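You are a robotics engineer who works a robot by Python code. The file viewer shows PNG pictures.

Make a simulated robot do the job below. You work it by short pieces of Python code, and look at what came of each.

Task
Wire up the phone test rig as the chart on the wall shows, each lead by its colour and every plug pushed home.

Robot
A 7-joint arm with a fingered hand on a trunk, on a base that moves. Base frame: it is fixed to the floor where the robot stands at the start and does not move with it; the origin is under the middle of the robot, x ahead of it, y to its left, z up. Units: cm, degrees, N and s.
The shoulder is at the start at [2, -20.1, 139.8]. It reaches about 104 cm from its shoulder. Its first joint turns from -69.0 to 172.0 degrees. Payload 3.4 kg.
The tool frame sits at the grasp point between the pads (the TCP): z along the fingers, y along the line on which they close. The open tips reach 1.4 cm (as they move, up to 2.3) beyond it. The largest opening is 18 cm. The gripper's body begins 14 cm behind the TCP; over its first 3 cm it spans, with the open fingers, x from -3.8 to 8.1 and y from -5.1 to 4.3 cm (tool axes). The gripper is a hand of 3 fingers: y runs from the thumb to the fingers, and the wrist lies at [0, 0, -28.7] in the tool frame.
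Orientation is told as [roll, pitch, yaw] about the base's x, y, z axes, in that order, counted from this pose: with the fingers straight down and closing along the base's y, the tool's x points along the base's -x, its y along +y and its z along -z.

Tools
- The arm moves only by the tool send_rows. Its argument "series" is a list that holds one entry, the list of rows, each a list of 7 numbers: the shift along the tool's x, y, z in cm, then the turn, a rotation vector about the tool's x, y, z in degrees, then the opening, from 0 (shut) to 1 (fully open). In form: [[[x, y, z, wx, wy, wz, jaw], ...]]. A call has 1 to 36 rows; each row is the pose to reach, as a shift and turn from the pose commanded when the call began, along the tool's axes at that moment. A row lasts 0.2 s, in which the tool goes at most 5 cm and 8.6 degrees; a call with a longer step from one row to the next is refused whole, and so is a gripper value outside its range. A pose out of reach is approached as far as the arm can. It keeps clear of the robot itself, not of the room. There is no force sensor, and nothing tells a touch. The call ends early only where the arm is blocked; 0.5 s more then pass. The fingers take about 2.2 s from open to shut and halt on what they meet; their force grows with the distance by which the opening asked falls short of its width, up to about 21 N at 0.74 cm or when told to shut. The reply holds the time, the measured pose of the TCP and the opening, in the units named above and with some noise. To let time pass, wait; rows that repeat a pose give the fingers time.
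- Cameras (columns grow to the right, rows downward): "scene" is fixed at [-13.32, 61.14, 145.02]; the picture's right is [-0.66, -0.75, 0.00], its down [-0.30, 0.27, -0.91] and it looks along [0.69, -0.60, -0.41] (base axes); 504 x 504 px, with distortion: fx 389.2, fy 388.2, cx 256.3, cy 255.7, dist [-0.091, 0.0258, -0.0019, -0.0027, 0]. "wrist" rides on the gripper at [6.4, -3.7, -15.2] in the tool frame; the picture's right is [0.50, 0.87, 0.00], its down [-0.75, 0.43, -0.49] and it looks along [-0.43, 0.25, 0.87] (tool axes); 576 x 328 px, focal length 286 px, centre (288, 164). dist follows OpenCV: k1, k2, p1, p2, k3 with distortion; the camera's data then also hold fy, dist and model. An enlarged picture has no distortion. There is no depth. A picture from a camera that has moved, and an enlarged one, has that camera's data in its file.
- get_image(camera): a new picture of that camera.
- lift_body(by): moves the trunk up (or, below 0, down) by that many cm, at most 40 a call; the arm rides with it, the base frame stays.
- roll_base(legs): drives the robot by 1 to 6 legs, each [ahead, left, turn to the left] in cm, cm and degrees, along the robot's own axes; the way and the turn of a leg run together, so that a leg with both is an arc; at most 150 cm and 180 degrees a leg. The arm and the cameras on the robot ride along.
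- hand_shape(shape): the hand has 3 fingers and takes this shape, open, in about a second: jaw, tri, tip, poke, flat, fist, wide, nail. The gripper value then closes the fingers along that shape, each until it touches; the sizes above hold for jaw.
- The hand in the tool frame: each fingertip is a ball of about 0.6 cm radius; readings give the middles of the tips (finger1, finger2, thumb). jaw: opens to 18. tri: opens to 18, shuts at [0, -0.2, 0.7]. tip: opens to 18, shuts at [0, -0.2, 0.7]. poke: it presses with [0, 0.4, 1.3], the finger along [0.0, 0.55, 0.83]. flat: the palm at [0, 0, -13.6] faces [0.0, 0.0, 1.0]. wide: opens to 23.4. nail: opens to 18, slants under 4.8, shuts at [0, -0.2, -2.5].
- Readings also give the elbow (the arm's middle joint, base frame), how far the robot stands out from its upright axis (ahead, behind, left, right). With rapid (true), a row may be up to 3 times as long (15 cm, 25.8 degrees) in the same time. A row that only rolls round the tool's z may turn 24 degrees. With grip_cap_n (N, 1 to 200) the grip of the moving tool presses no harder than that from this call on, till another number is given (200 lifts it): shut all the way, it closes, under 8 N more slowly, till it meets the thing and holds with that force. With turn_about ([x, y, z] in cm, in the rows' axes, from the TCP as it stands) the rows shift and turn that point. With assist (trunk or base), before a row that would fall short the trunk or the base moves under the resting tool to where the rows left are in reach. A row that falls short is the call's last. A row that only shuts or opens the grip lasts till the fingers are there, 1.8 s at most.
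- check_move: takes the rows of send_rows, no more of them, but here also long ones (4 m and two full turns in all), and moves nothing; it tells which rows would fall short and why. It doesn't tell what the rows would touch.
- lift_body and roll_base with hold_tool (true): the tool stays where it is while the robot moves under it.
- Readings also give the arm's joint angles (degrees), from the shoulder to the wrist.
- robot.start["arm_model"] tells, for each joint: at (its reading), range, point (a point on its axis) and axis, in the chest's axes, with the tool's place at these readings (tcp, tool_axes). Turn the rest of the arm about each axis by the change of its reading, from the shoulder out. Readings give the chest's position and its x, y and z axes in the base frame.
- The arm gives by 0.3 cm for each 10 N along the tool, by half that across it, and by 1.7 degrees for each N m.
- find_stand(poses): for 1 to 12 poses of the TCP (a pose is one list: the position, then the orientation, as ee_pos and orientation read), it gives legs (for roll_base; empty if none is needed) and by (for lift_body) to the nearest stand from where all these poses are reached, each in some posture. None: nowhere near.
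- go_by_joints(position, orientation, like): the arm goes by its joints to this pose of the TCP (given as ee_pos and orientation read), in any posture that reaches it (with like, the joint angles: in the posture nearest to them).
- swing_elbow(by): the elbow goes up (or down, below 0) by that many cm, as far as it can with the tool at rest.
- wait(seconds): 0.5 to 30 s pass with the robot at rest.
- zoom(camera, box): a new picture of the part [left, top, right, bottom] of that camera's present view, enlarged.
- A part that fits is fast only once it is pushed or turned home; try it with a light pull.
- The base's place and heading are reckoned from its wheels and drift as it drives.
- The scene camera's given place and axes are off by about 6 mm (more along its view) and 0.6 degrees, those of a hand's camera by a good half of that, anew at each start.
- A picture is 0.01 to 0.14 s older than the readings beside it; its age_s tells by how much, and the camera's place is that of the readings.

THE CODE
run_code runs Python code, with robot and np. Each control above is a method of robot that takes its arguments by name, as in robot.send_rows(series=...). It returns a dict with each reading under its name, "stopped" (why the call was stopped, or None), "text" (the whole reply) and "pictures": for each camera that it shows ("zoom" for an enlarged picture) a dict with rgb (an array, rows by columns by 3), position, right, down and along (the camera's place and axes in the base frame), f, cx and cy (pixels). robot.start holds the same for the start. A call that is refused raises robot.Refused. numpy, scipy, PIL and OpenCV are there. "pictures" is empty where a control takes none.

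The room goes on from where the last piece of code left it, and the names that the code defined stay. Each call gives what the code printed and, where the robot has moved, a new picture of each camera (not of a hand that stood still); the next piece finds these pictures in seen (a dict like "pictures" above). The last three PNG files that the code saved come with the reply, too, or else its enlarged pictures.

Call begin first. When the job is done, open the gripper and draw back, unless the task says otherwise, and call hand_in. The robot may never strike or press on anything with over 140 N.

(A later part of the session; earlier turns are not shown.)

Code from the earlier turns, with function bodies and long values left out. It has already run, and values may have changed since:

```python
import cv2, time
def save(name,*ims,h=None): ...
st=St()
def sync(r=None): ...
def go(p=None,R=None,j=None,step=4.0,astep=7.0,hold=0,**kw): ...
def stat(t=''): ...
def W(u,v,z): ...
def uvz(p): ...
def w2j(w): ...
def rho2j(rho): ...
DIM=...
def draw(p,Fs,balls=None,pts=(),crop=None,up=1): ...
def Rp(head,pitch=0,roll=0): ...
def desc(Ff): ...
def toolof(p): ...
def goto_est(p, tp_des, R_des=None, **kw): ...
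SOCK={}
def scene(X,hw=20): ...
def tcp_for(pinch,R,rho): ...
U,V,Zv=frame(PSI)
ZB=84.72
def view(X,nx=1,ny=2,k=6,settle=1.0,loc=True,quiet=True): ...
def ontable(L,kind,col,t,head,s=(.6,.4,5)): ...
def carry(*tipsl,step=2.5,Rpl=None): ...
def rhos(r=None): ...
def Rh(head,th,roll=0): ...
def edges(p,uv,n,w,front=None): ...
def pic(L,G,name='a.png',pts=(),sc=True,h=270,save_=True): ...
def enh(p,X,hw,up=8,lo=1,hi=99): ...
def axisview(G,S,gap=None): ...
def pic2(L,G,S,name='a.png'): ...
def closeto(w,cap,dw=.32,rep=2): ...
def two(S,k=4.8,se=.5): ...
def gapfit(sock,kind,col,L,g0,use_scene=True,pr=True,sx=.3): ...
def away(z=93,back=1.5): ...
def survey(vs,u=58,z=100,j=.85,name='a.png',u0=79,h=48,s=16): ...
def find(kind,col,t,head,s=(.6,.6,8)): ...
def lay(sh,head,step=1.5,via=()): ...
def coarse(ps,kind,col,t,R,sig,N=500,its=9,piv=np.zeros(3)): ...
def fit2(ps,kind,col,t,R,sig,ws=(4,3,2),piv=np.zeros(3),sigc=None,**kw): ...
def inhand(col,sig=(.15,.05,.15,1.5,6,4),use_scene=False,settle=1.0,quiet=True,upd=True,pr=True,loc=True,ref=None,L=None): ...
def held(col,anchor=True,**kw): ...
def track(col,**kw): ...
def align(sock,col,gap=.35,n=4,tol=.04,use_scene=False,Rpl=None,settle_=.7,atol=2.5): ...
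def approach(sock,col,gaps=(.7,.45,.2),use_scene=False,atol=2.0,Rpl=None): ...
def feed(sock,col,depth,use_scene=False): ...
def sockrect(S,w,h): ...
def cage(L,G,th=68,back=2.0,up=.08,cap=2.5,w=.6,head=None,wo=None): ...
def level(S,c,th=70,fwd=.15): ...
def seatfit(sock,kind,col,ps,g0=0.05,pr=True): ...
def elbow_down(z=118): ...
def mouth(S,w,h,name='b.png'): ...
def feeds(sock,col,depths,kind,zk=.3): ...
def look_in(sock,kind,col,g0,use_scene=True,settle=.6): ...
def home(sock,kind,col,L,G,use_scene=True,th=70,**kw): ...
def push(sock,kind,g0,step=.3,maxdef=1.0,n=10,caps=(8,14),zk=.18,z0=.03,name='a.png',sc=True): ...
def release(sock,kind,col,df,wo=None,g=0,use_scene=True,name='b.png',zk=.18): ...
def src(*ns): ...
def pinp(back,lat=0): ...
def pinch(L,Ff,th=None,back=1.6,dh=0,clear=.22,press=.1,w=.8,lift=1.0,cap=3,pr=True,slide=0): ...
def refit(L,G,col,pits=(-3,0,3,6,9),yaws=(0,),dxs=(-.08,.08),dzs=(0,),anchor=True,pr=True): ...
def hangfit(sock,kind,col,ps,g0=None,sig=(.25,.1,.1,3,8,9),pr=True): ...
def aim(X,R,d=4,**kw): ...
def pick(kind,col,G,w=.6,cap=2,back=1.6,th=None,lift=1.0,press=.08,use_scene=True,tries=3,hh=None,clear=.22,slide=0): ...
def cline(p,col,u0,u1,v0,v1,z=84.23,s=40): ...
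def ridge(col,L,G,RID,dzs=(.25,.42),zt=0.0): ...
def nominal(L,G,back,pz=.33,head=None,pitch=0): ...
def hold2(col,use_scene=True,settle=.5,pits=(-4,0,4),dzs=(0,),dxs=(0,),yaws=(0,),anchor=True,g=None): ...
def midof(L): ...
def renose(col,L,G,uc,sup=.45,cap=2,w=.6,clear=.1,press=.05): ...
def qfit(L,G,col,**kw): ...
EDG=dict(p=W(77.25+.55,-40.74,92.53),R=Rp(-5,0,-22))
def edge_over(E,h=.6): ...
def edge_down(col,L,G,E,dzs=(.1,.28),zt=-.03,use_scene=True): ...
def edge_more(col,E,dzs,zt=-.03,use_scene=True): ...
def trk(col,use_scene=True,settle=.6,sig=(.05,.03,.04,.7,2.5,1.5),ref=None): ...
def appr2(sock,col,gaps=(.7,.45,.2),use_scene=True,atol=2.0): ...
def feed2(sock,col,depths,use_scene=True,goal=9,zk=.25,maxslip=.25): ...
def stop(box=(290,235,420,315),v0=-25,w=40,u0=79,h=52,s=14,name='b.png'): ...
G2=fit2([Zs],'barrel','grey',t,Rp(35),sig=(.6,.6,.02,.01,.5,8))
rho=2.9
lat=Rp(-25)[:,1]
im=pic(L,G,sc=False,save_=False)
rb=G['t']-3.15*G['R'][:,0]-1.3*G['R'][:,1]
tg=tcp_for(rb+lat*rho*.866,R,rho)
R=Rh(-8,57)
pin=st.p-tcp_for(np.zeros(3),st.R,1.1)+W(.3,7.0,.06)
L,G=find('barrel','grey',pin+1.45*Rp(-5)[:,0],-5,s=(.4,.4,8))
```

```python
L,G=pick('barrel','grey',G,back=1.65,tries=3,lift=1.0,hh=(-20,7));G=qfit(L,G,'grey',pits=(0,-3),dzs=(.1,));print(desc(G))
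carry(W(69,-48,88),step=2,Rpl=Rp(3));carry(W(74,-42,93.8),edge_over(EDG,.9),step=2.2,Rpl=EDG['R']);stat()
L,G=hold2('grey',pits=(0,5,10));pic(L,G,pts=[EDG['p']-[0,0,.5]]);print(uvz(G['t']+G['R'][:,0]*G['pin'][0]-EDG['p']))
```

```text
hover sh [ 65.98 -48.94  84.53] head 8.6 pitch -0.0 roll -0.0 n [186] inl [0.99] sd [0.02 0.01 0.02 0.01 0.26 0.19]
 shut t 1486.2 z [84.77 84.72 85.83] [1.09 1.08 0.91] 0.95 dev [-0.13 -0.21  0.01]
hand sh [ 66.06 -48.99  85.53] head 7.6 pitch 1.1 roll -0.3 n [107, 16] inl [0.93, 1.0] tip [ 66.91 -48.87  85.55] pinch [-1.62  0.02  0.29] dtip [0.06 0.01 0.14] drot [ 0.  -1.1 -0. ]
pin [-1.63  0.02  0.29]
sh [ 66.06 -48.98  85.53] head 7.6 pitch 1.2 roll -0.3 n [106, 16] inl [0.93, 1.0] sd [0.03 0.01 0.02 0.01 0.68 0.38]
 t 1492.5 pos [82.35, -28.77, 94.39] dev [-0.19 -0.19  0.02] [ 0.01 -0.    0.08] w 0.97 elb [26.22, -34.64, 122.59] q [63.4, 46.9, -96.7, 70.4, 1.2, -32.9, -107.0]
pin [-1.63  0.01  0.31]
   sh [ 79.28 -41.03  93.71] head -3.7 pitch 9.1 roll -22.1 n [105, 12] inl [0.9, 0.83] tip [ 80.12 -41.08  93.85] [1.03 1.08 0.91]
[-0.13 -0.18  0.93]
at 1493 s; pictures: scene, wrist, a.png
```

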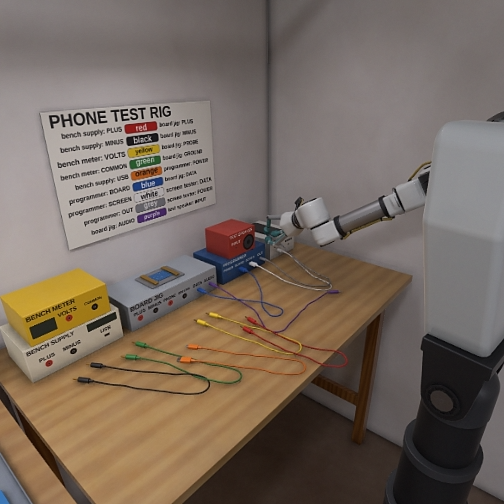

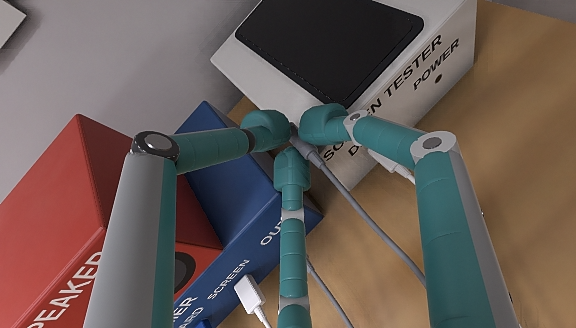

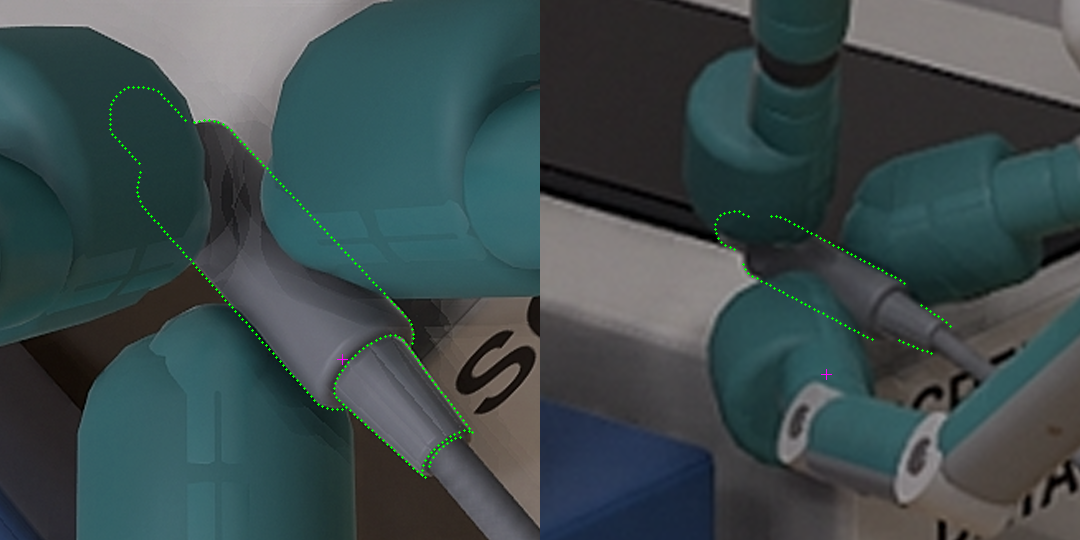

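```python
L,G=edge_down('grey',L,G,EDG,dzs=(.2,.42,.6,.72),zt=-.02)
```

```text
pin [-1.74  0.02  0.2 ]
   sh [ 79.48 -40.88  92.53] head -4.9 pitch 0.5 roll -22.0 n [99, 9] inl [0.92, 1.0] tip [ 80.34 -40.95  92.54] [1.03 0.94 0.91]
   off [-0.05  0.01 -0.02]
pin [-1.64  0.    0.07]
   sh [ 79.47 -40.92  92.58] head -4.8 pitch 0.9 roll -22.0 n [100, 7] inl [0.85, 0.86] tip [ 80.33 -40.99  92.59] [1.11 0.9  0.91]
   off [ 0.04 -0.04  0.02]
pin [-1.66  0.01  0.02]
   sh [ 79.5  -40.98  92.51] head -4.5 pitch 0.4 roll -22.0 n [95, 7] inl [0.86, 0.86] tip [ 80.36 -41.05  92.52] [1.11 0.9  0.91]
   off [ 0.04 -0.11 -0.03]
pin [-1.68  0.   -0.04]
   sh [ 79.5  -41.02  92.51] head -4.6 pitch 0.7 roll -22.0 n [101, 5] inl [0.9, 0.8] tip [ 80.36 -41.09  92.52] [1.11 0.9  1.05]
   off [ 0.03 -0.15 -0.04]
at 1499 s; pictures: scene, wrist, a.png
```

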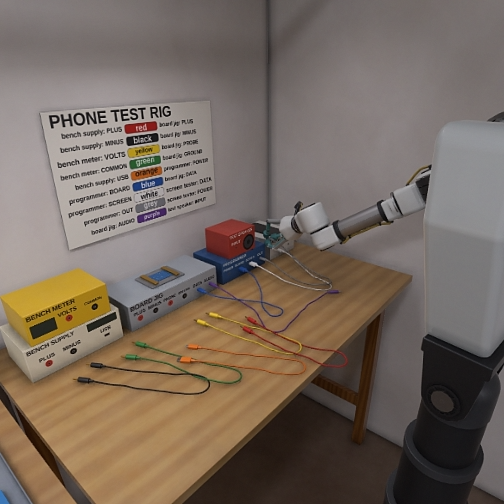

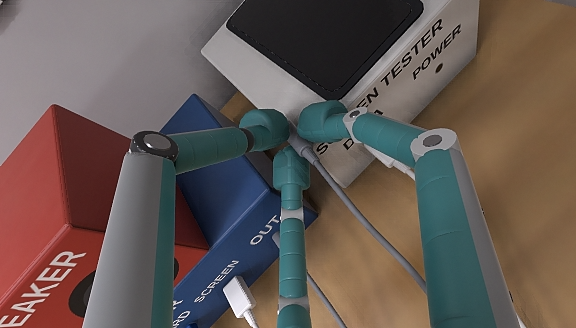

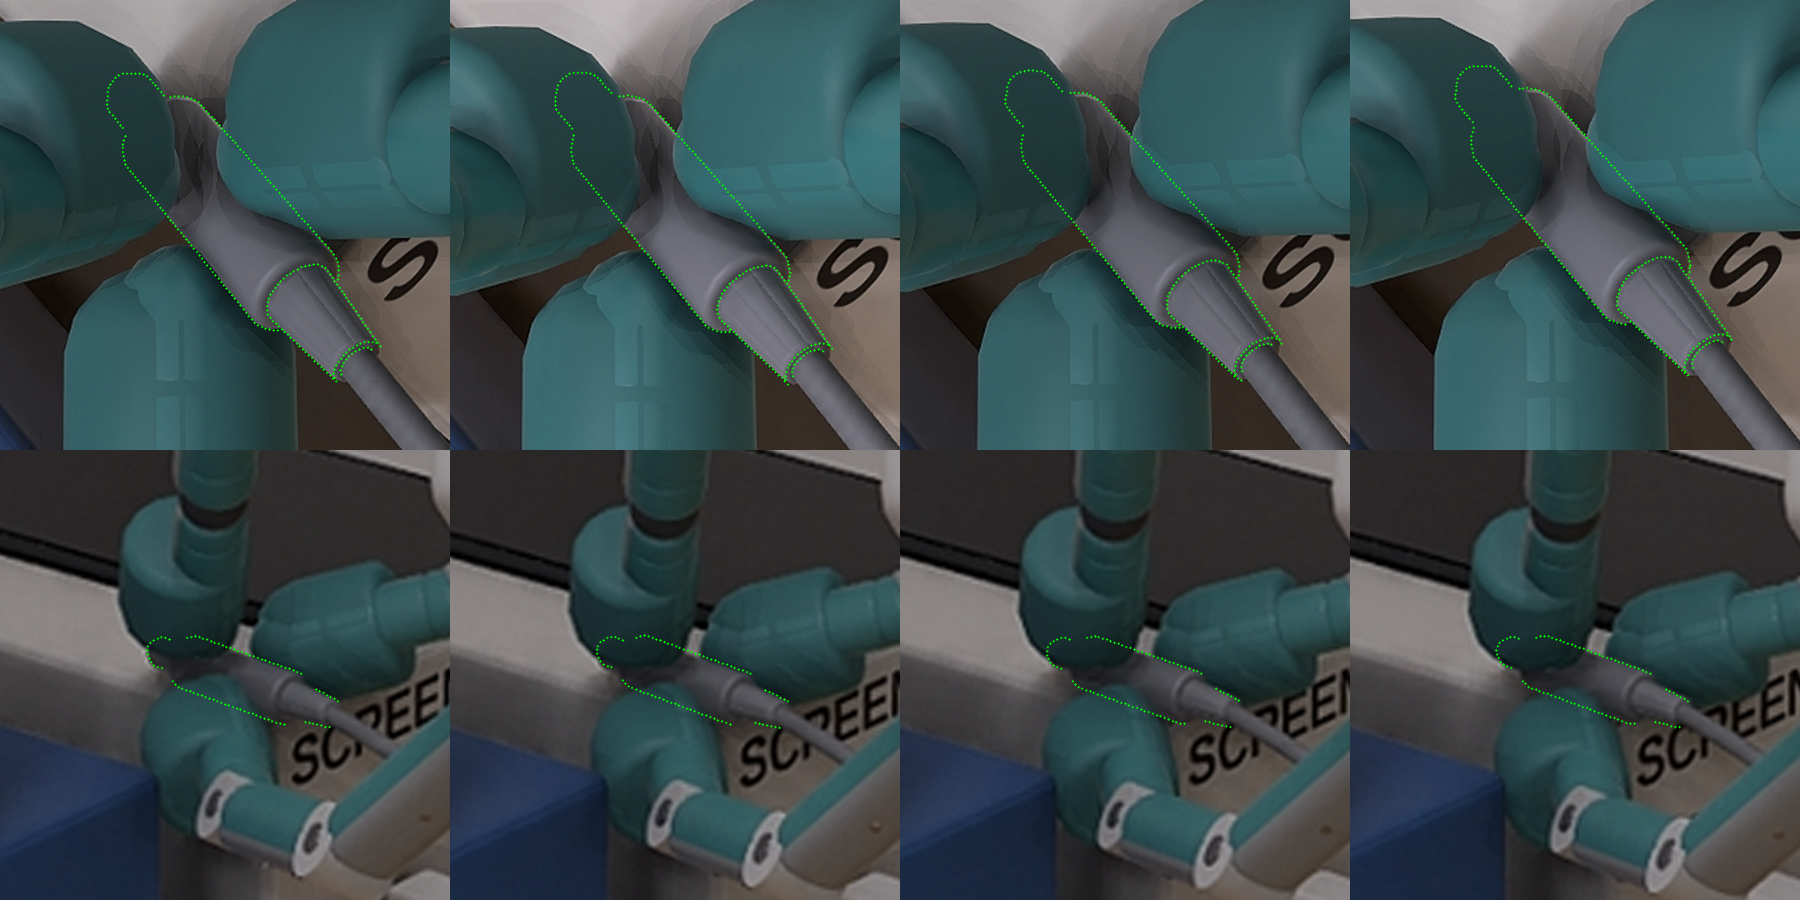

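```python
go(grip_cap_n=6,hold=2);print(rhos());go(st.p+[0,0,.9],step=.4)
L,G=hold2('grey',pits=(-4,0,4),dzs=(0,));a=pic(L,G,save_=False)
assert G['pin'][2]<.2 and G['n'][0]>50
S=SOCK['sPOWER']
carry(W(74.5,-41.5,93.3),step=1.5,Rpl=Rp(-5,-2,-15));carry(W(72,-49,90.5),W(72,-51.6,87.3),step=1.5);stat()
L,G=hold2('grey',pits=(-4,0,4),dzs=(0,.1));save('a.png',a[0],*pic(L,G,save_=False))
```

```text
[1.01 0.85 0.82]
pin [-1.76  0.01 -0.04]
   sh [ 79.43 -40.99  93.04] head -5.5 pitch -1.8 roll -22.0 n [83, 3] inl [0.96, 0.67] tip [ 80.29 -41.07  93.01] [1.12 1.01 0.82]
 t 1505.8 pos [75.85, -41.13, 87.95] dev [-0.06 -0.26  0.  ] [-0.12  0.08  0.05] w 1.08 elb [18.79, -38.24, 118.22] q [44.0, 53.9, -74.0, 52.3, -3.2, 9.1, -100.8]
pin [-1.62  0.02  0.03]
   sh [ 71.   -51.81  87.21] head 0.6 pitch -4.1 roll -0.1 n [98, 10] inl [0.85, 1.0] tip [ 71.85 -51.8   87.15] [1.07 0.97 0.82]
at 1506 s; pictures: scene, wrist, a.png
```

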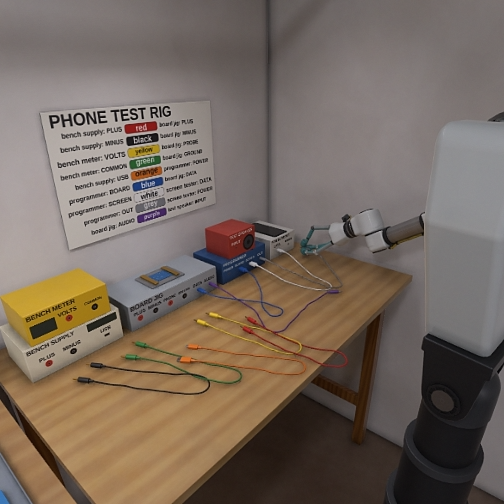

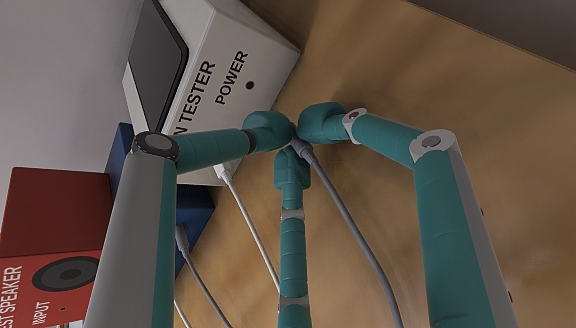

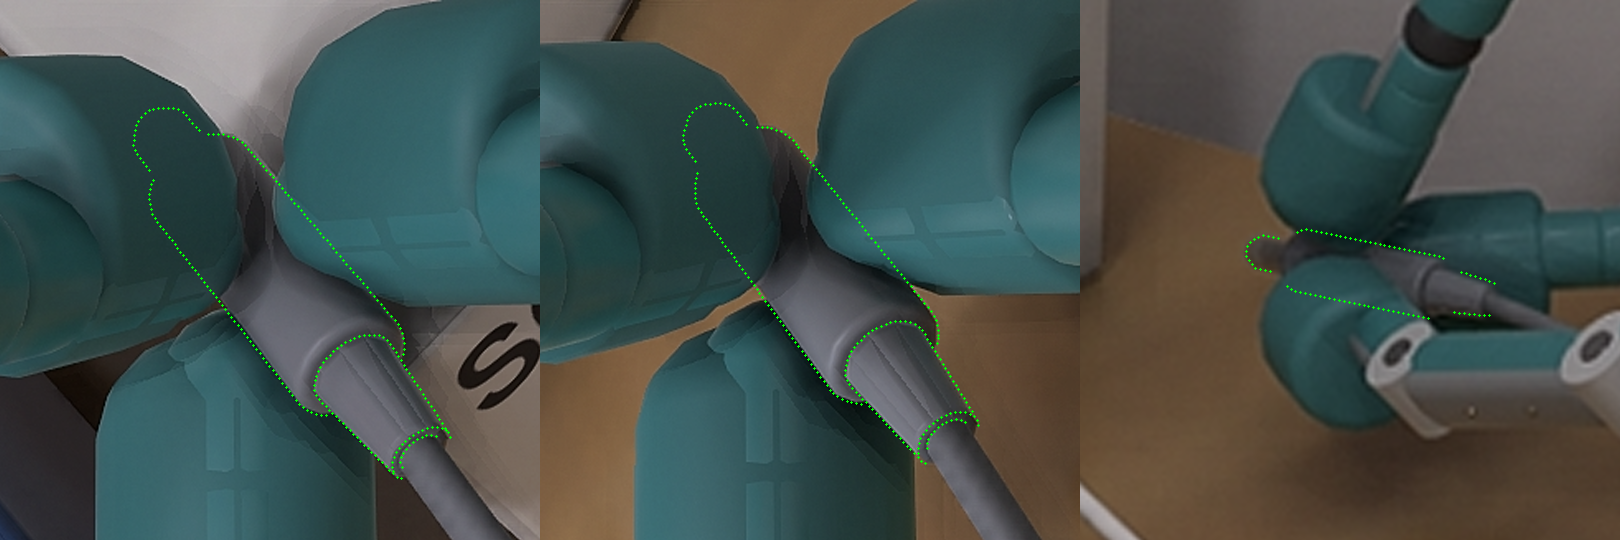

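```python
L,G=appr2('sPOWER','grey')
L,G,give=feed2('sPOWER','grey',[.2,.45,.7,.9],zk=.15)
```

```text
appr [-0.74  0.02  0.02] dtip [ 0.03 -0.02  0.01] drot [-0.  -0.  -0.4] [93, 0] [0.91, 0]
 appr [-0.49  0.04 -0.05] dtip [0.02 0.02 0.01] drot [-0.  -0.1  0.3] [93, 3] [0.94, 1.0]
 appr [-0.2   0.06 -0.03] dtip [0.01 0.03 0.  ] drot [-0.   0.1  0.4] [97, 0] [0.91, 0]
 feed 0.2 hand [ 0.12 -0.01  0.06] tip [ 0.09 -0.    0.06] give 0.08 pin [-1.6  -0.08  0.02] ] head -0.5 pitch 0.1 roll 0.0 n [97, 1] inl [0.95, 1.0] [1.07 0.85 0.82]
 feed 0.45 hand [0.31 0.01 0.02] tip [0.25 0.01 0.03] give 0.14 pin [-1.61  0.01  0.03] ] head -0.8 pitch 1.4 roll -0.0 n [80, 5] inl [0.9, 1.0] [0.9  0.85 0.72]
 feed 0.7 hand [ 0.44 -0.05 -0.05] tip [ 0.32 -0.01  0.07] give 0.26 pin [-1.53 -0.07 -0.  ] ] head 0.2 pitch 5.0 roll -0.1 n [94, 0] inl [0.97, 0] [1.08 0.85 0.72]
 feed 0.9 hand [ 0.58 -0.15 -0.01] tip [ 0.42 -0.03  0.14] give 0.32 pin [-1.49 -0.08  0.02] ] head 1.9 pitch 6.0 roll -0.3 n [89, 0] inl [0.96, 0] [1.08 0.85 0.63]
at 1520 s; pictures: scene, wrist, a.png
```

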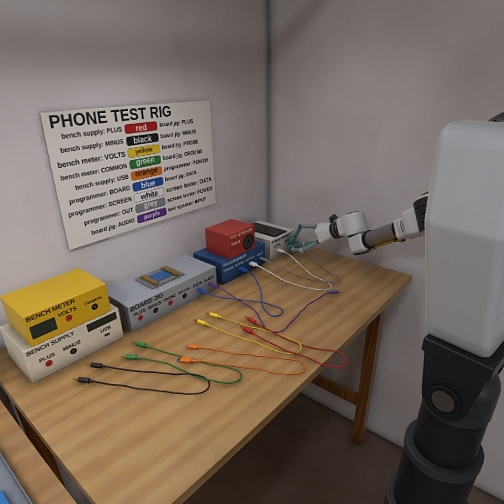

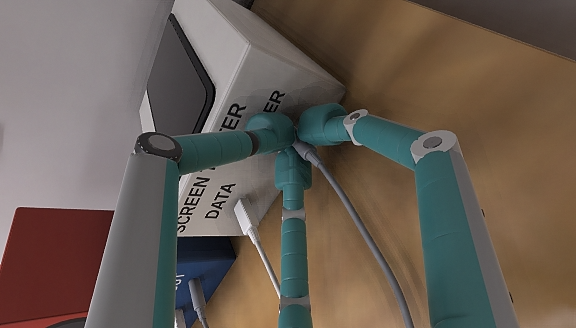

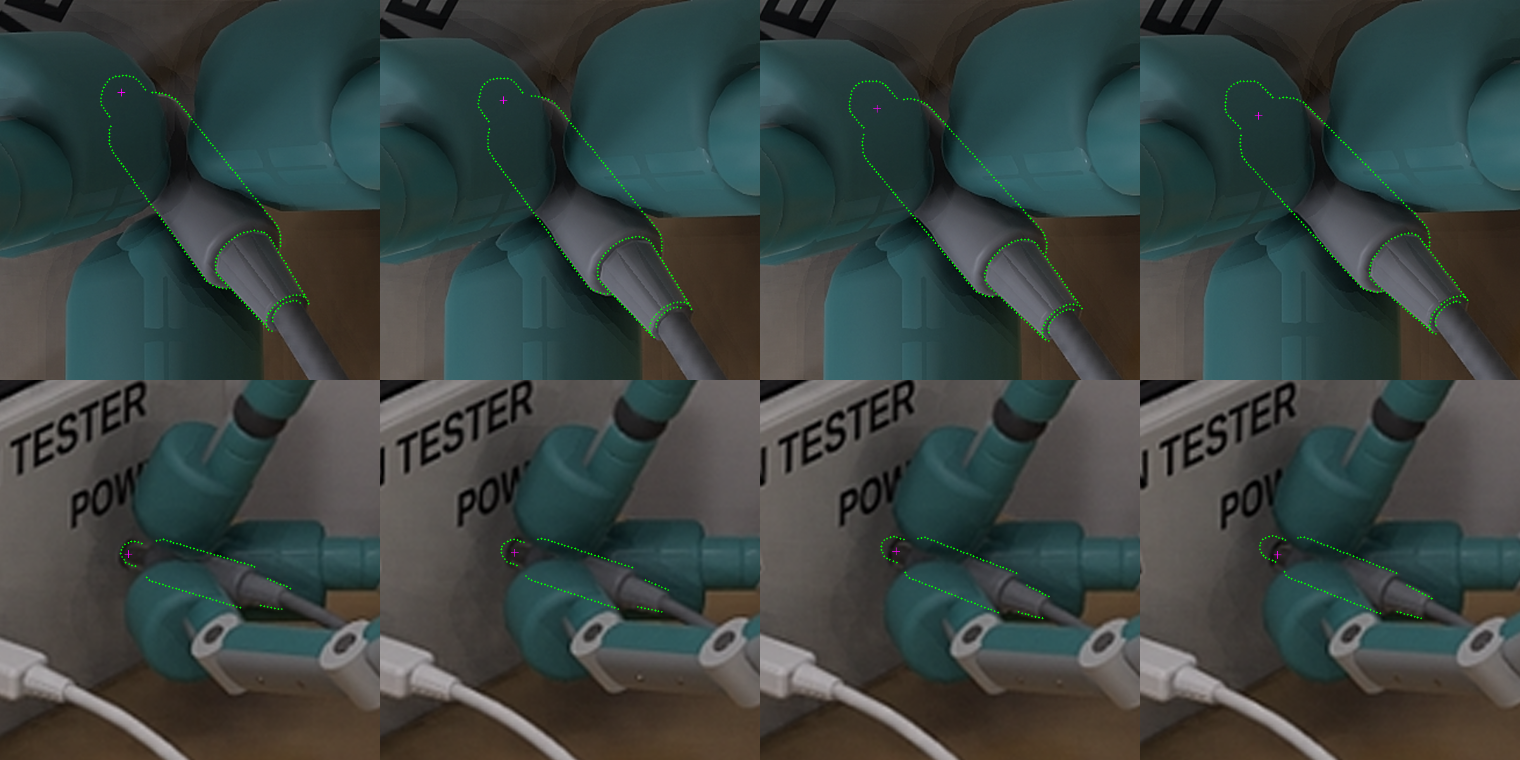

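```python
st.ref=dict(st.g);st.off=st.off-W(0,.12,.14);go(grip_cap_n=10,hold=2)
L,G,give=feed2('sPOWER','grey',[1.15,1.4,1.6],maxslip=.4,zk=.2)
```

```text
feed 1.15 hand [0.79 0.04 0.37] tip [0.82 0.09 0.4 ] give 0.36 pin [-1.52 -0.01  0.29] ] head 3.1 pitch 6.4 roll -0.4 n [29, 0] inl [0.76, 0] [0.78 0.7  0.2 ]
at 1523 s; pictures: scene, wrist, a.png
```

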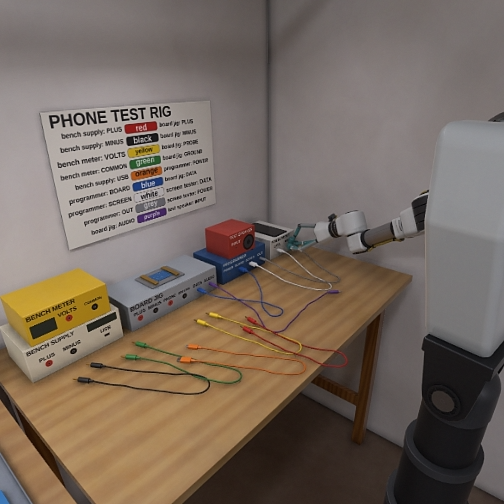

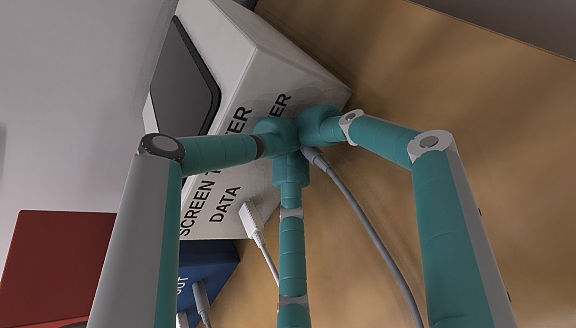

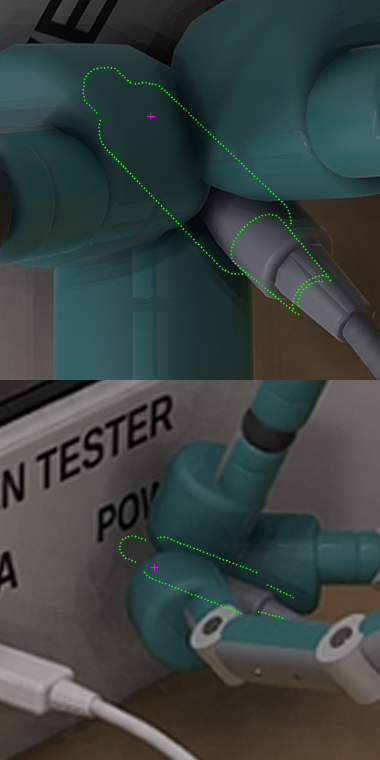

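```python
go(st.p+W(-.2,0,.05),j=w2j(2.35),hold=1);go(st.p+W(-1.1,0,0),step=.3)
L=view(S-2*U,1,1,4.2,settle=.6);ps=[L,scene(S-2*U)];ps[1]['inner']=False
G=hangfit('sPOWER','barrel','grey',ps,g0=.45);pic2(L,G,S)
```

```text
hang gap 0.436 sh [ 76.82 -51.62  87.14] head 1.2 pitch 5.9 roll -0.1 n [143, 21] inl [0.94, 1.0] sd [0.04 0.01 0.03 0.03 0.69 0.36] [155, 155, 25]
at 1526 s; pictures: scene, wrist, a.png
```

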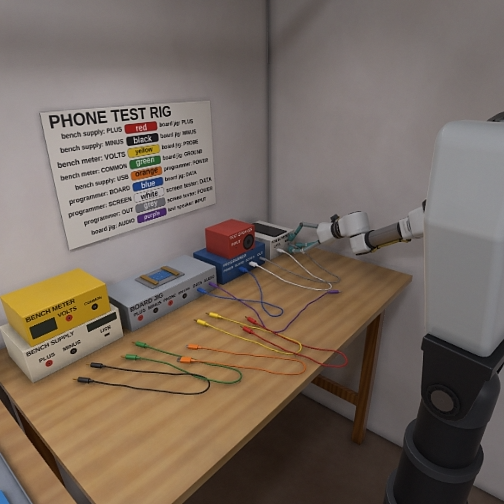

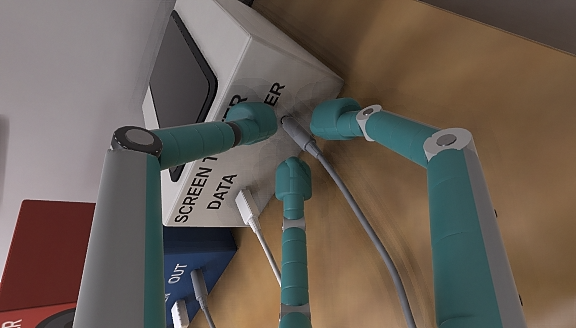

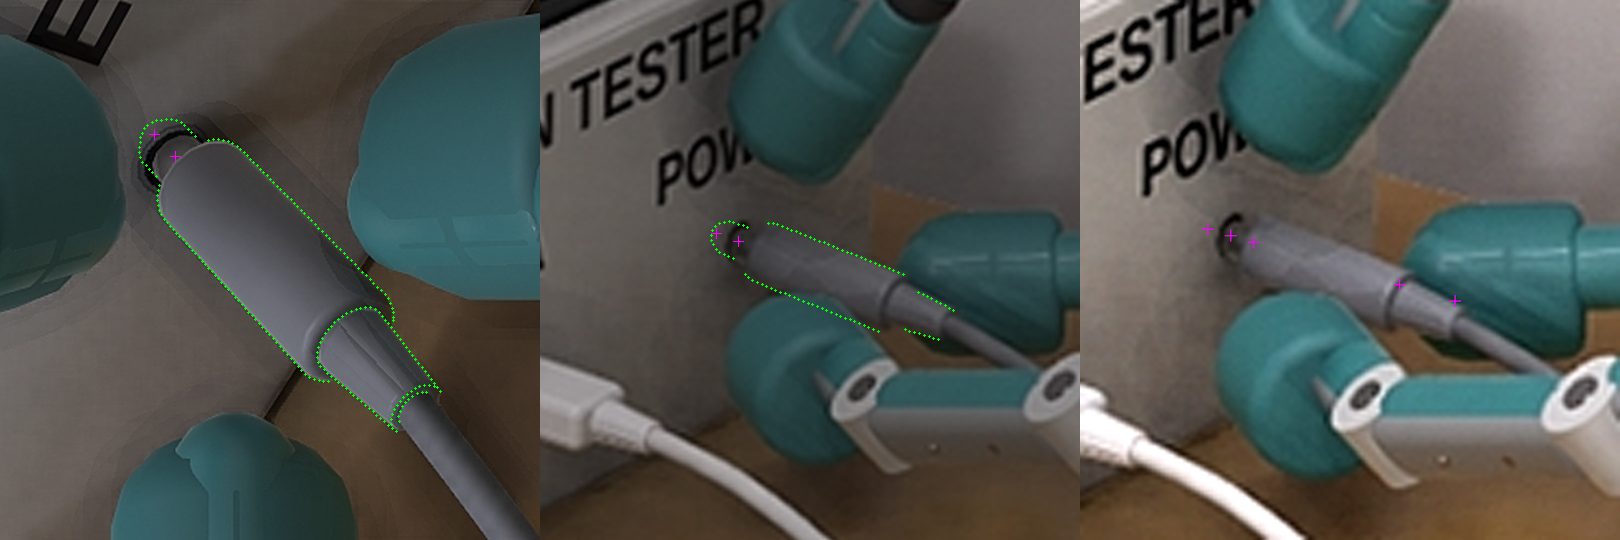

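```python
L,G=home('sPOWER','barrel','grey',L,G,z0=.17);stat()
```

```text
cage [0.85 0.78 0.96] 0.76 [[73.6, -52.26, 86.57], [73.65, -50.8, 86.57], [74.08, -51.54, 87.82]] [ 73.98 -51.68  86.84]
 push 0 adv -0.16/0.44 give [ 0.46 -0.11 -0.05] centre [-3.41  0.11  0.22] [0.93 0.92 0.66]
 push 1 adv 0.12/0.44 give [ 0.48 -0.17 -0.04] centre [-3.13  0.17  0.29] [0.96 0.97 0.73]
 push 2 adv 0.64/0.44 give [ 0.26 -0.19 -0.07] centre [-2.6   0.19  0.32] [1.13 1.06 0.73]
 push 3 adv 0.94/0.44 give [ 0.26 -0.13 -0.16] centre [-2.31  0.13  0.37] [1.05 1.06 0.75]
 push 4 adv 1.27/0.44 give [ 0.23 -0.09 -0.04] centre [-1.98  0.09  0.26] [1.08 1.13 0.75]
 push 5 adv 1.60/0.44 give [ 0.2  -0.09 -0.04] centre [-1.65  0.09  0.25] [1.11 1.13 0.85]
seat gap 0.445 sh [ 76.81 -51.57  87.19] head -2.1 pitch 1.5 roll 0.0 n [122, 17] inl [0.86, 0.88] sd [0.05 0.02 0.03 0.01 0.66 0.47]
 t 1550.3 pos [80.78, -40.02, 88.06] dev [-0.12 -0.21  0.01] [-0.1  -0.01 -0.  ] w 2.26 elb [23.07, -30.13, 112.45] q [40.6, 36.8, -53.2, 29.8, 2.4, 22.6, -124.6]
at 1550 s; pictures: scene, wrist, a.png, b.png
```

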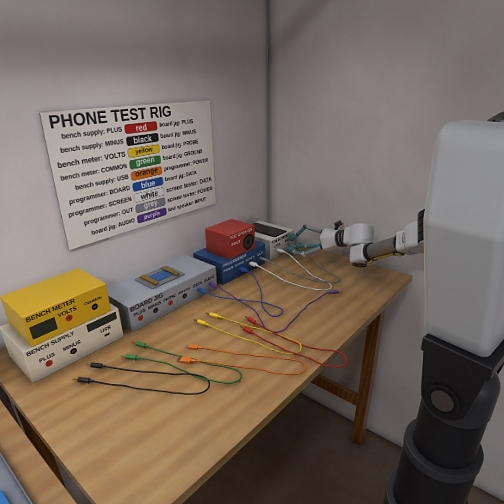

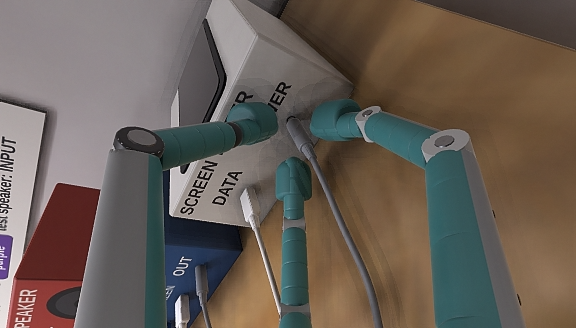

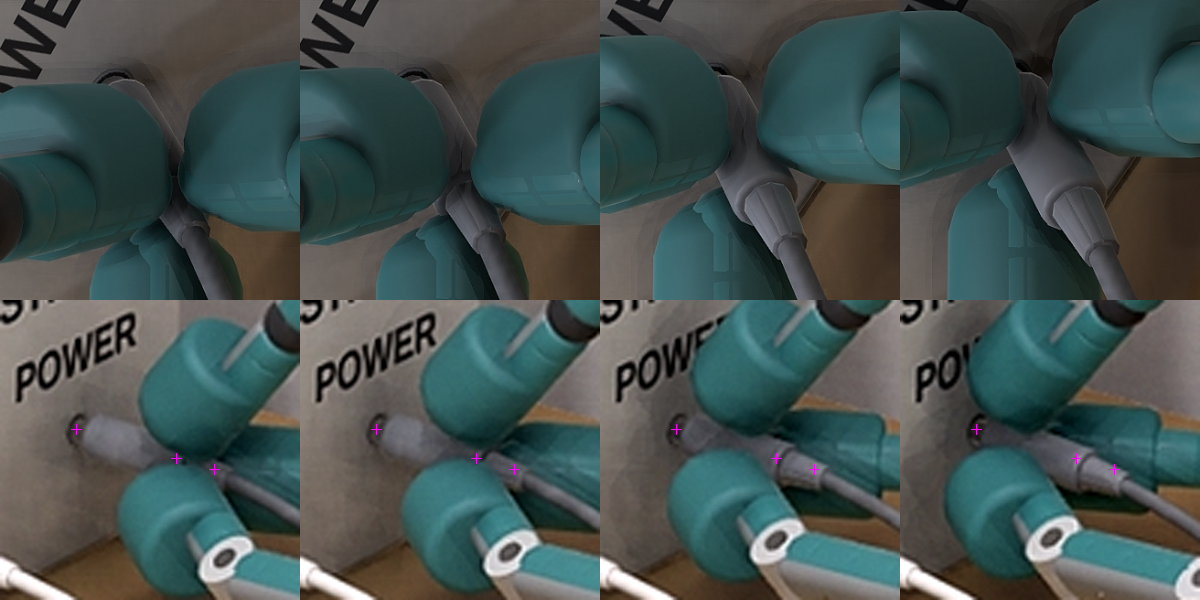

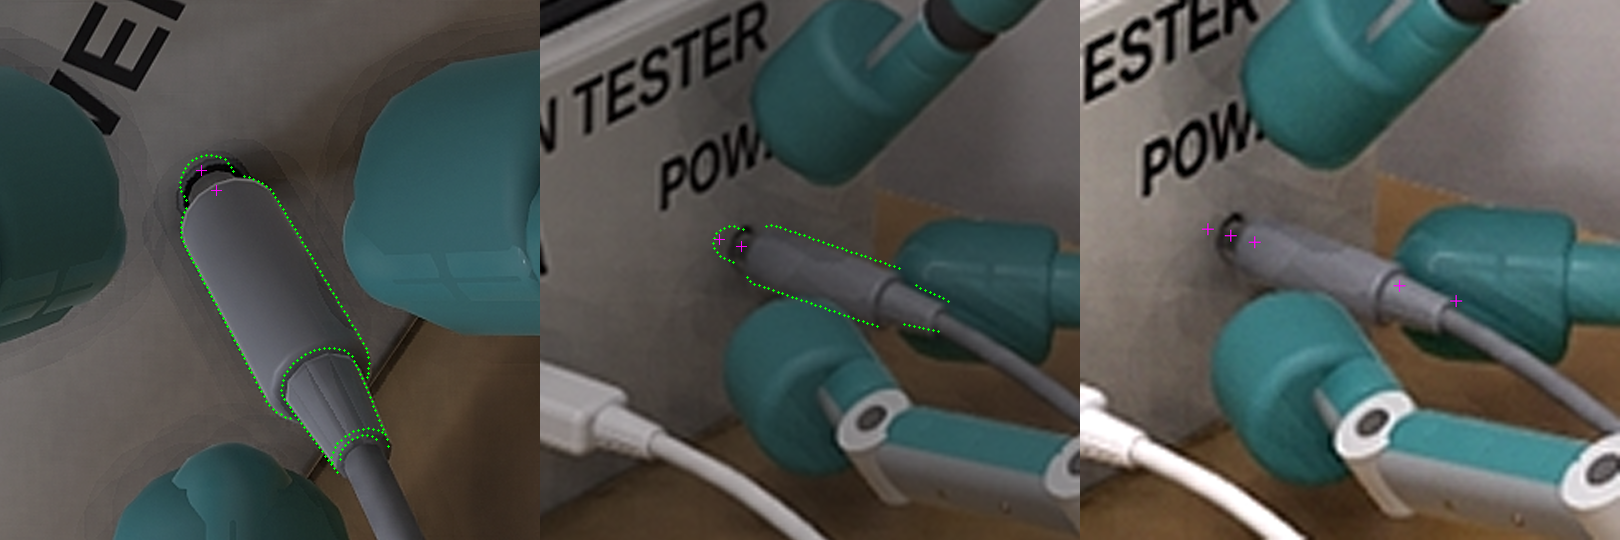

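```python
def push2(sock,kind,g0,step=.22,maxdef=1.0,n=10,cap=16,zk=.12,z0=.03,v0=0,name='a.png',sc=True,extra=.6):
    S=SOCK[sock];ims=[];go(grip_cap_n=8,hold=1);go(j=0,grip_cap_n=cap,hold=2);p0=st.p.copy();give=0
    for i in range(n):
        go(p0+(i+1)*step*U+Zv*(z0+zk*give)+V*v0,step=.12,hold=1);L=view(S-2.0*U,1,1,4.6,settle=.5);tp,tR=toolof(L)
        adv=uvz(tp-p0-st.coff);give=(i+1)*step-adv[0];cen=uvz(tp+tR@[0,0,.71]-S)
        print(f" push {i} adv {adv[0]:.2f}/{g0:.2f} give {uvz(st.p+st.coff-tp)} centre {cen}",rhos())
        im=[cv2.resize(L['rgb'][:,124:452],(300,300))]
        if sc: im.append(draw(enh(scene(S-2*U),S-2.0*U,50,3,1,99.5),[],pts=[S-d*U for d in (0,DIM[kind]['L'],DIM[kind]['L']+1)]))
        ims.append(np.vstack(im))
        if give>maxdef or cen[0]>-DIM[kind]['L']+extra-.3: break
    if name: save(name,*(ims if len(ims)<=5 else [ims[k] for k in np.linspace(0,len(ims)-1,5).astype(int)]))
    return give
c=cage(L,G,th=70,back=DIM['barrel']['L']+.3,up=.0,cap=3,w=.45,head=0);level(S,c,70,.05)
give=push2('sPOWER','barrel',G['gap'])
```

```text
cage [0.91 0.85 0.89] 0.83 [[73.75, -52.13, 86.74], [73.79, -50.55, 86.73], [74.13, -51.35, 87.97]] [ 73.85 -51.46  87.11]
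 push 0 adv -0.02/0.45 give [0.24 0.04 0.05] centre [-3.37 -0.04 -0.03] [0.64 0.66 0.12]
 push 1 adv 0.02/0.45 give [0.42 0.09 0.11] centre [-3.34 -0.09 -0.05] [0.76 0.66 0.09]
 push 2 adv 0.06/0.45 give [0.6  0.13 0.15] centre [-3.3  -0.13 -0.08] [0.76 0.63 0.09]
 push 3 adv 0.18/0.45 give [0.7  0.27 0.15] centre [-3.18 -0.27 -0.05] [0.77 0.74 0.06]
 push 4 adv 0.23/0.45 give [0.87 0.3  0.19] centre [-3.13 -0.3  -0.08] [0.77 0.76 0.13]
 push 5 adv 0.33/0.45 give [0.99 0.44 0.2 ] centre [-3.02 -0.44 -0.08] [0.68 0.79 0.13]
HALT None [] [-1.22 -0.99 -0.44] [-0.27  0.47 -0.01]
clock: 1565.8
ee_pos: [80.46, -40.83, 87.16]
orientation: [-69.5, 0.2, 98.4]
gripper_width: 0.76
shape: jaw
fingertips: [[0.58, 0.46, 0.58], [-0.66, 0.43, 0.55], [-0.04, 0.16, 0.27]]
joint angles: [44.8, 33.0, -59.7, 18.2, 6.0, 28.8, -124.5]
elbow: [25.64, -27.77, 113.02]
joints allow a turn about the tool's z of: [330.0, -50.0]
trunk travel left (down, up): [-46.3, 7.9]
robot x, y, heading: [-1.58, 11.07, 0.1]
stands out: [83.5, 27.9, 26.9, 62.5]
chest position: [-1.52, 10.36, 135.83]
chest axes: [[1.0, 0.0003, -0.0016], [-0.0003, 1.0, 0.0048], [0.0016, -0.0048, 1.0]]
Traceback (most recent call last):
  File "code167", line 14, in <module>
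    give=push2('sPOWER','barrel',G['gap'])
  File "code167", line 4, in push2
    go(p0+(i+1)*step*U+Zv*(z0+zk*give)+V*v0,step=.12,hold=1);L=view(S-2.0*U,1,1,4.6,settle=.5);tp,tR=toolof(L)
    ~~^^^^^^^^^^^^^^^^^^^^^^^^^^^^^^^^^^^^^^^^^^^^^^^^^^^^^^
  File "code6", line 41, in go
    return run(seq,**kw)
  File "code10", line 12, in run
    sync(robot.wait(seconds=1));raise Halt()
                                ^^^^^^^^^^^^
Halt
at 1567 s; pictures: scene, wrist, 2482_zoom.png, 2486_zoom.png, 2487_zoom.png
```

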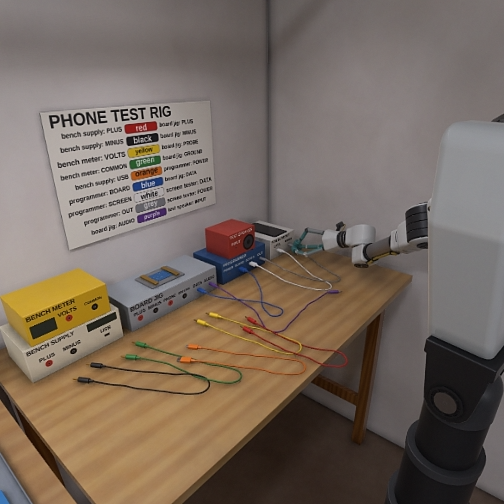

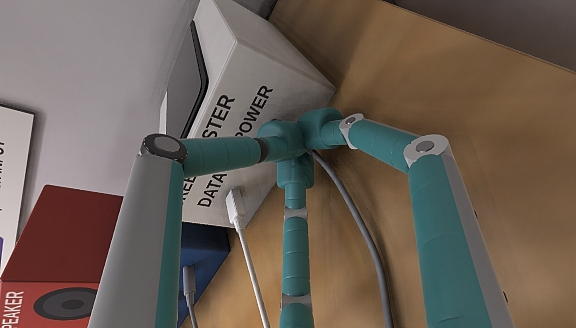

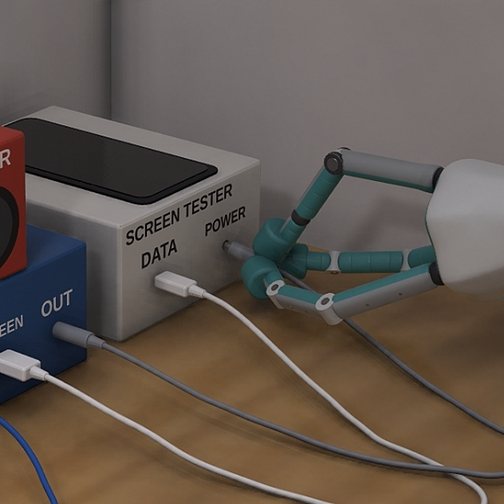

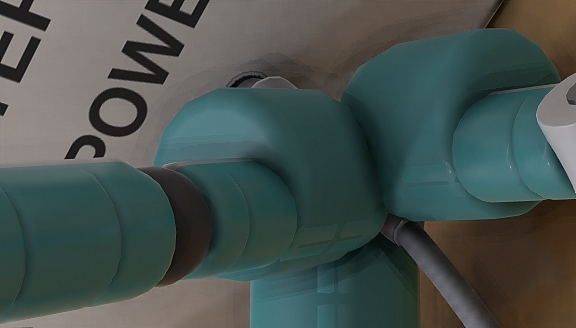

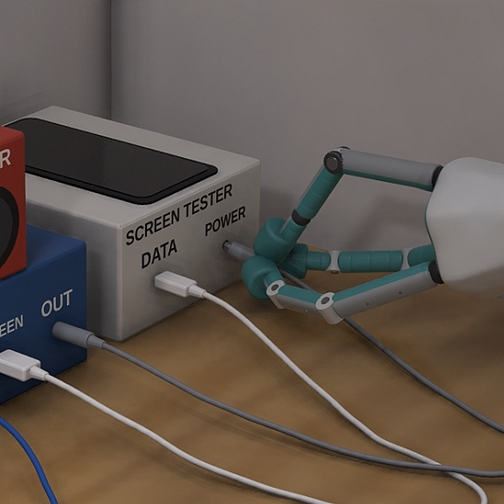

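```python
go(st.p+np.array([-1.25,-.35,-.25]),step=.3,hold=1,tol=3);go(j=w2j(2.35),hold=1,tol=3);go(st.p+W(-.7,0,0),step=.3,hold=1,tol=3)
sync(robot.wait(seconds=1));stat()
L=view(S-2*U,1,1,4.2,settle=.6);ps=[L,scene(S-2*U)];ps[1]['inner']=False
G=hangfit('sPOWER','barrel','grey',ps,g0=.45);pic2(L,G,S)
```

```text
t 1571.8 pos [79.63, -40.55, 87.35] dev [0. 0. 0.] [0. 0. 0.] w 2.26 elb [22.38, -30.88, 112.21] q [38.6, 38.0, -52.1, 32.0, 3.7, 22.4, -126.1]
hang gap 0.492 sh [ 76.76 -51.64  87.12] head 3.0 pitch 7.3 roll -0.2 n [102, 33] inl [0.93, 0.85] sd [0.05 0.02 0.03 0.04 0.69 0.37] [123, 123, 123]
at 1572 s; pictures: scene, wrist, a.png
```

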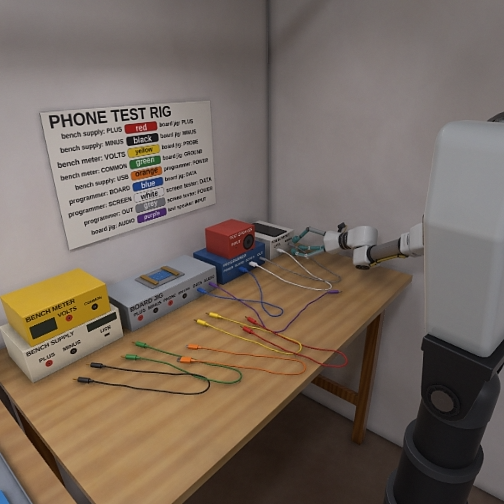

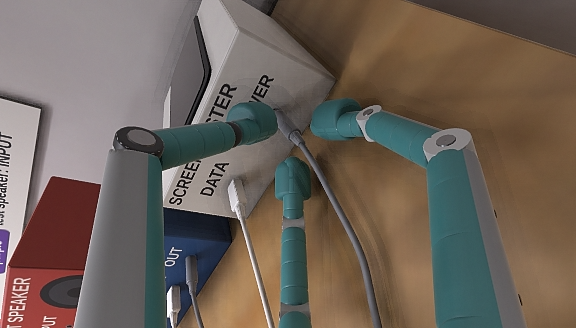

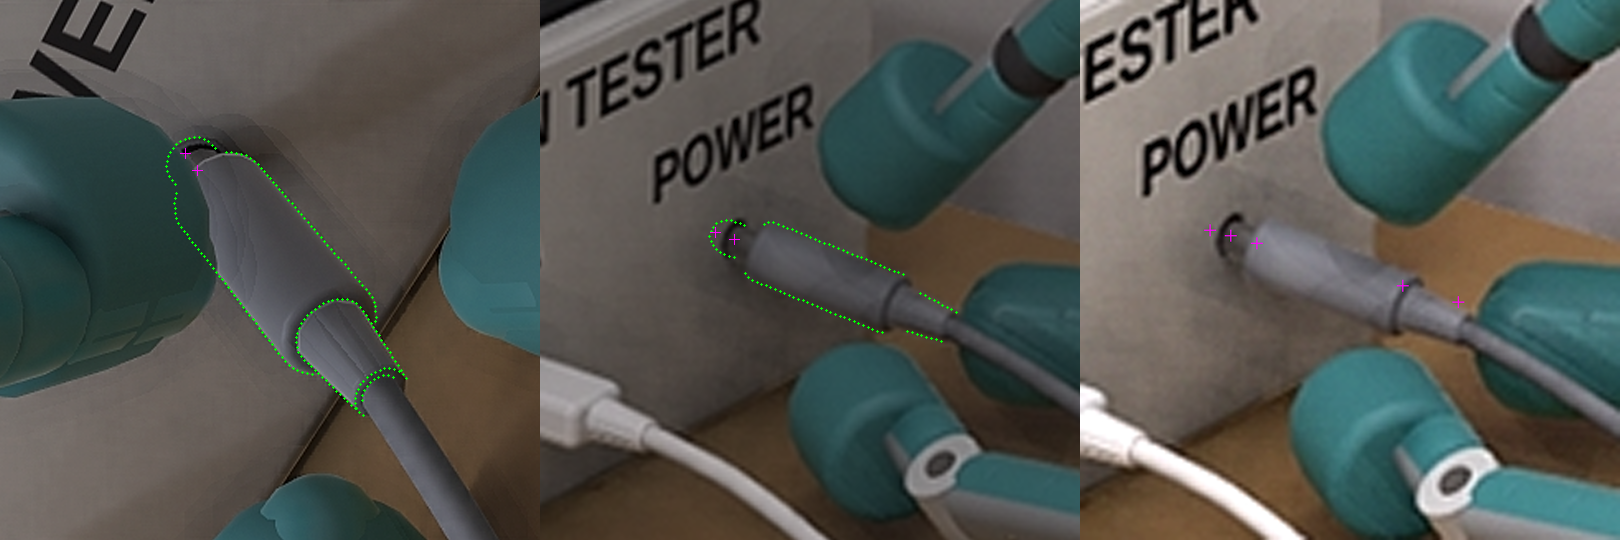

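```python
go(st.p+W(-1.0,0,0),step=.5)
r=robot.lift_body(by=-12,hold_tool=True);print(r['stopped']);sync(robot.wait(seconds=1));stat()
go(st.p+W(1.0,0,0),step=.5)
L=view(S-2*U,1,1,4.2,settle=.8,quiet=False);ps=[L,scene(S-2*U)];ps[1]['inner']=False
G=hangfit('sPOWER','barrel','grey',ps,g0=.45);pic2(L,G,S)
```

```text
None
 t 1576.8 pos [78.44, -40.58, 87.36] dev [0. 0. 0.] [0. 0. 0.] w 2.26 elb [16.35, -39.98, 106.01] q [37.0, 57.4, -52.8, 65.2, -0.4, 5.9, -112.1]
loc n 76 inl 66 med px 0.06 shift [ 0.06 -0.07  0.05] rot [-0.02 -0.03 -0.  ]
hang gap 0.494 sh [ 76.76 -51.64  87.12] head 3.0 pitch 7.2 roll -0.2 n [109, 34] inl [0.94, 0.85] sd [0.04 0.02 0.03 0.04 0.68 0.36] [131, 131, 50]
at 1579 s; pictures: scene, wrist, a.png
```

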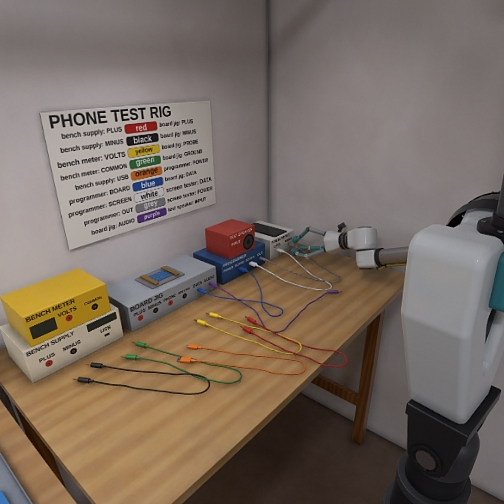

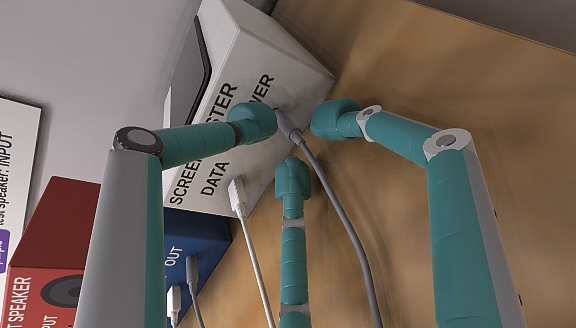

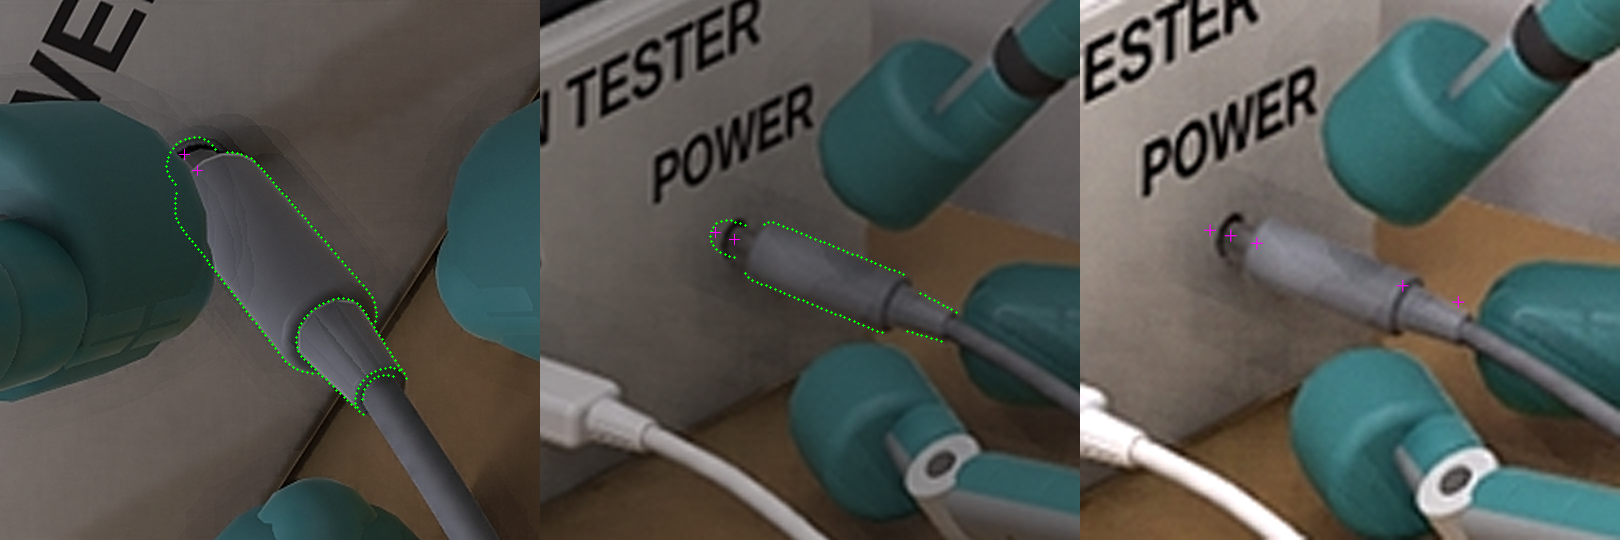

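```python
print(st.r.get('chest position'),st.r.get('stands out'))
c=cage(L,G,th=70,back=DIM['barrel']['L']+.3,up=.0,cap=3,w=.45,head=1);level(S,c,70,.05);a=two(S)
go(st.p+[0,0,.15],grip_cap_n=8,hold=1);go(st.p+[0,0,.15],j=0,grip_cap_n=11,hold=2);b=two(S);save('a.png',a,b);print(uvz(toolof(st.L)[0]+toolof(st.L)[1]@[0,0,.71]-S))
```

```text
[0.17, 10.27, 123.83] [83.3, 27.9, 26.9, 62.3]
 cage [0.97 0.89 1.05] 1.36 [[73.6, -52.69, 86.44], [73.55, -51.1, 86.31], [74.03, -51.83, 87.82]] [ 73.83 -51.8   86.75]
t 1585.7 tool [ 73.2  -51.61  87.41] tool-cmd [ 0.14 -0.15 -0.04] [0.99 0.89 1.02] 1.05
t 1588.2 tool [ 73.15 -51.61  87.74] tool-cmd [ 0.09 -0.15 -0.01] [0.77 0.74 0.6 ] 0.85
[-3.44  0.01  0.31]
at 1588 s; pictures: scene, wrist, a.png
```

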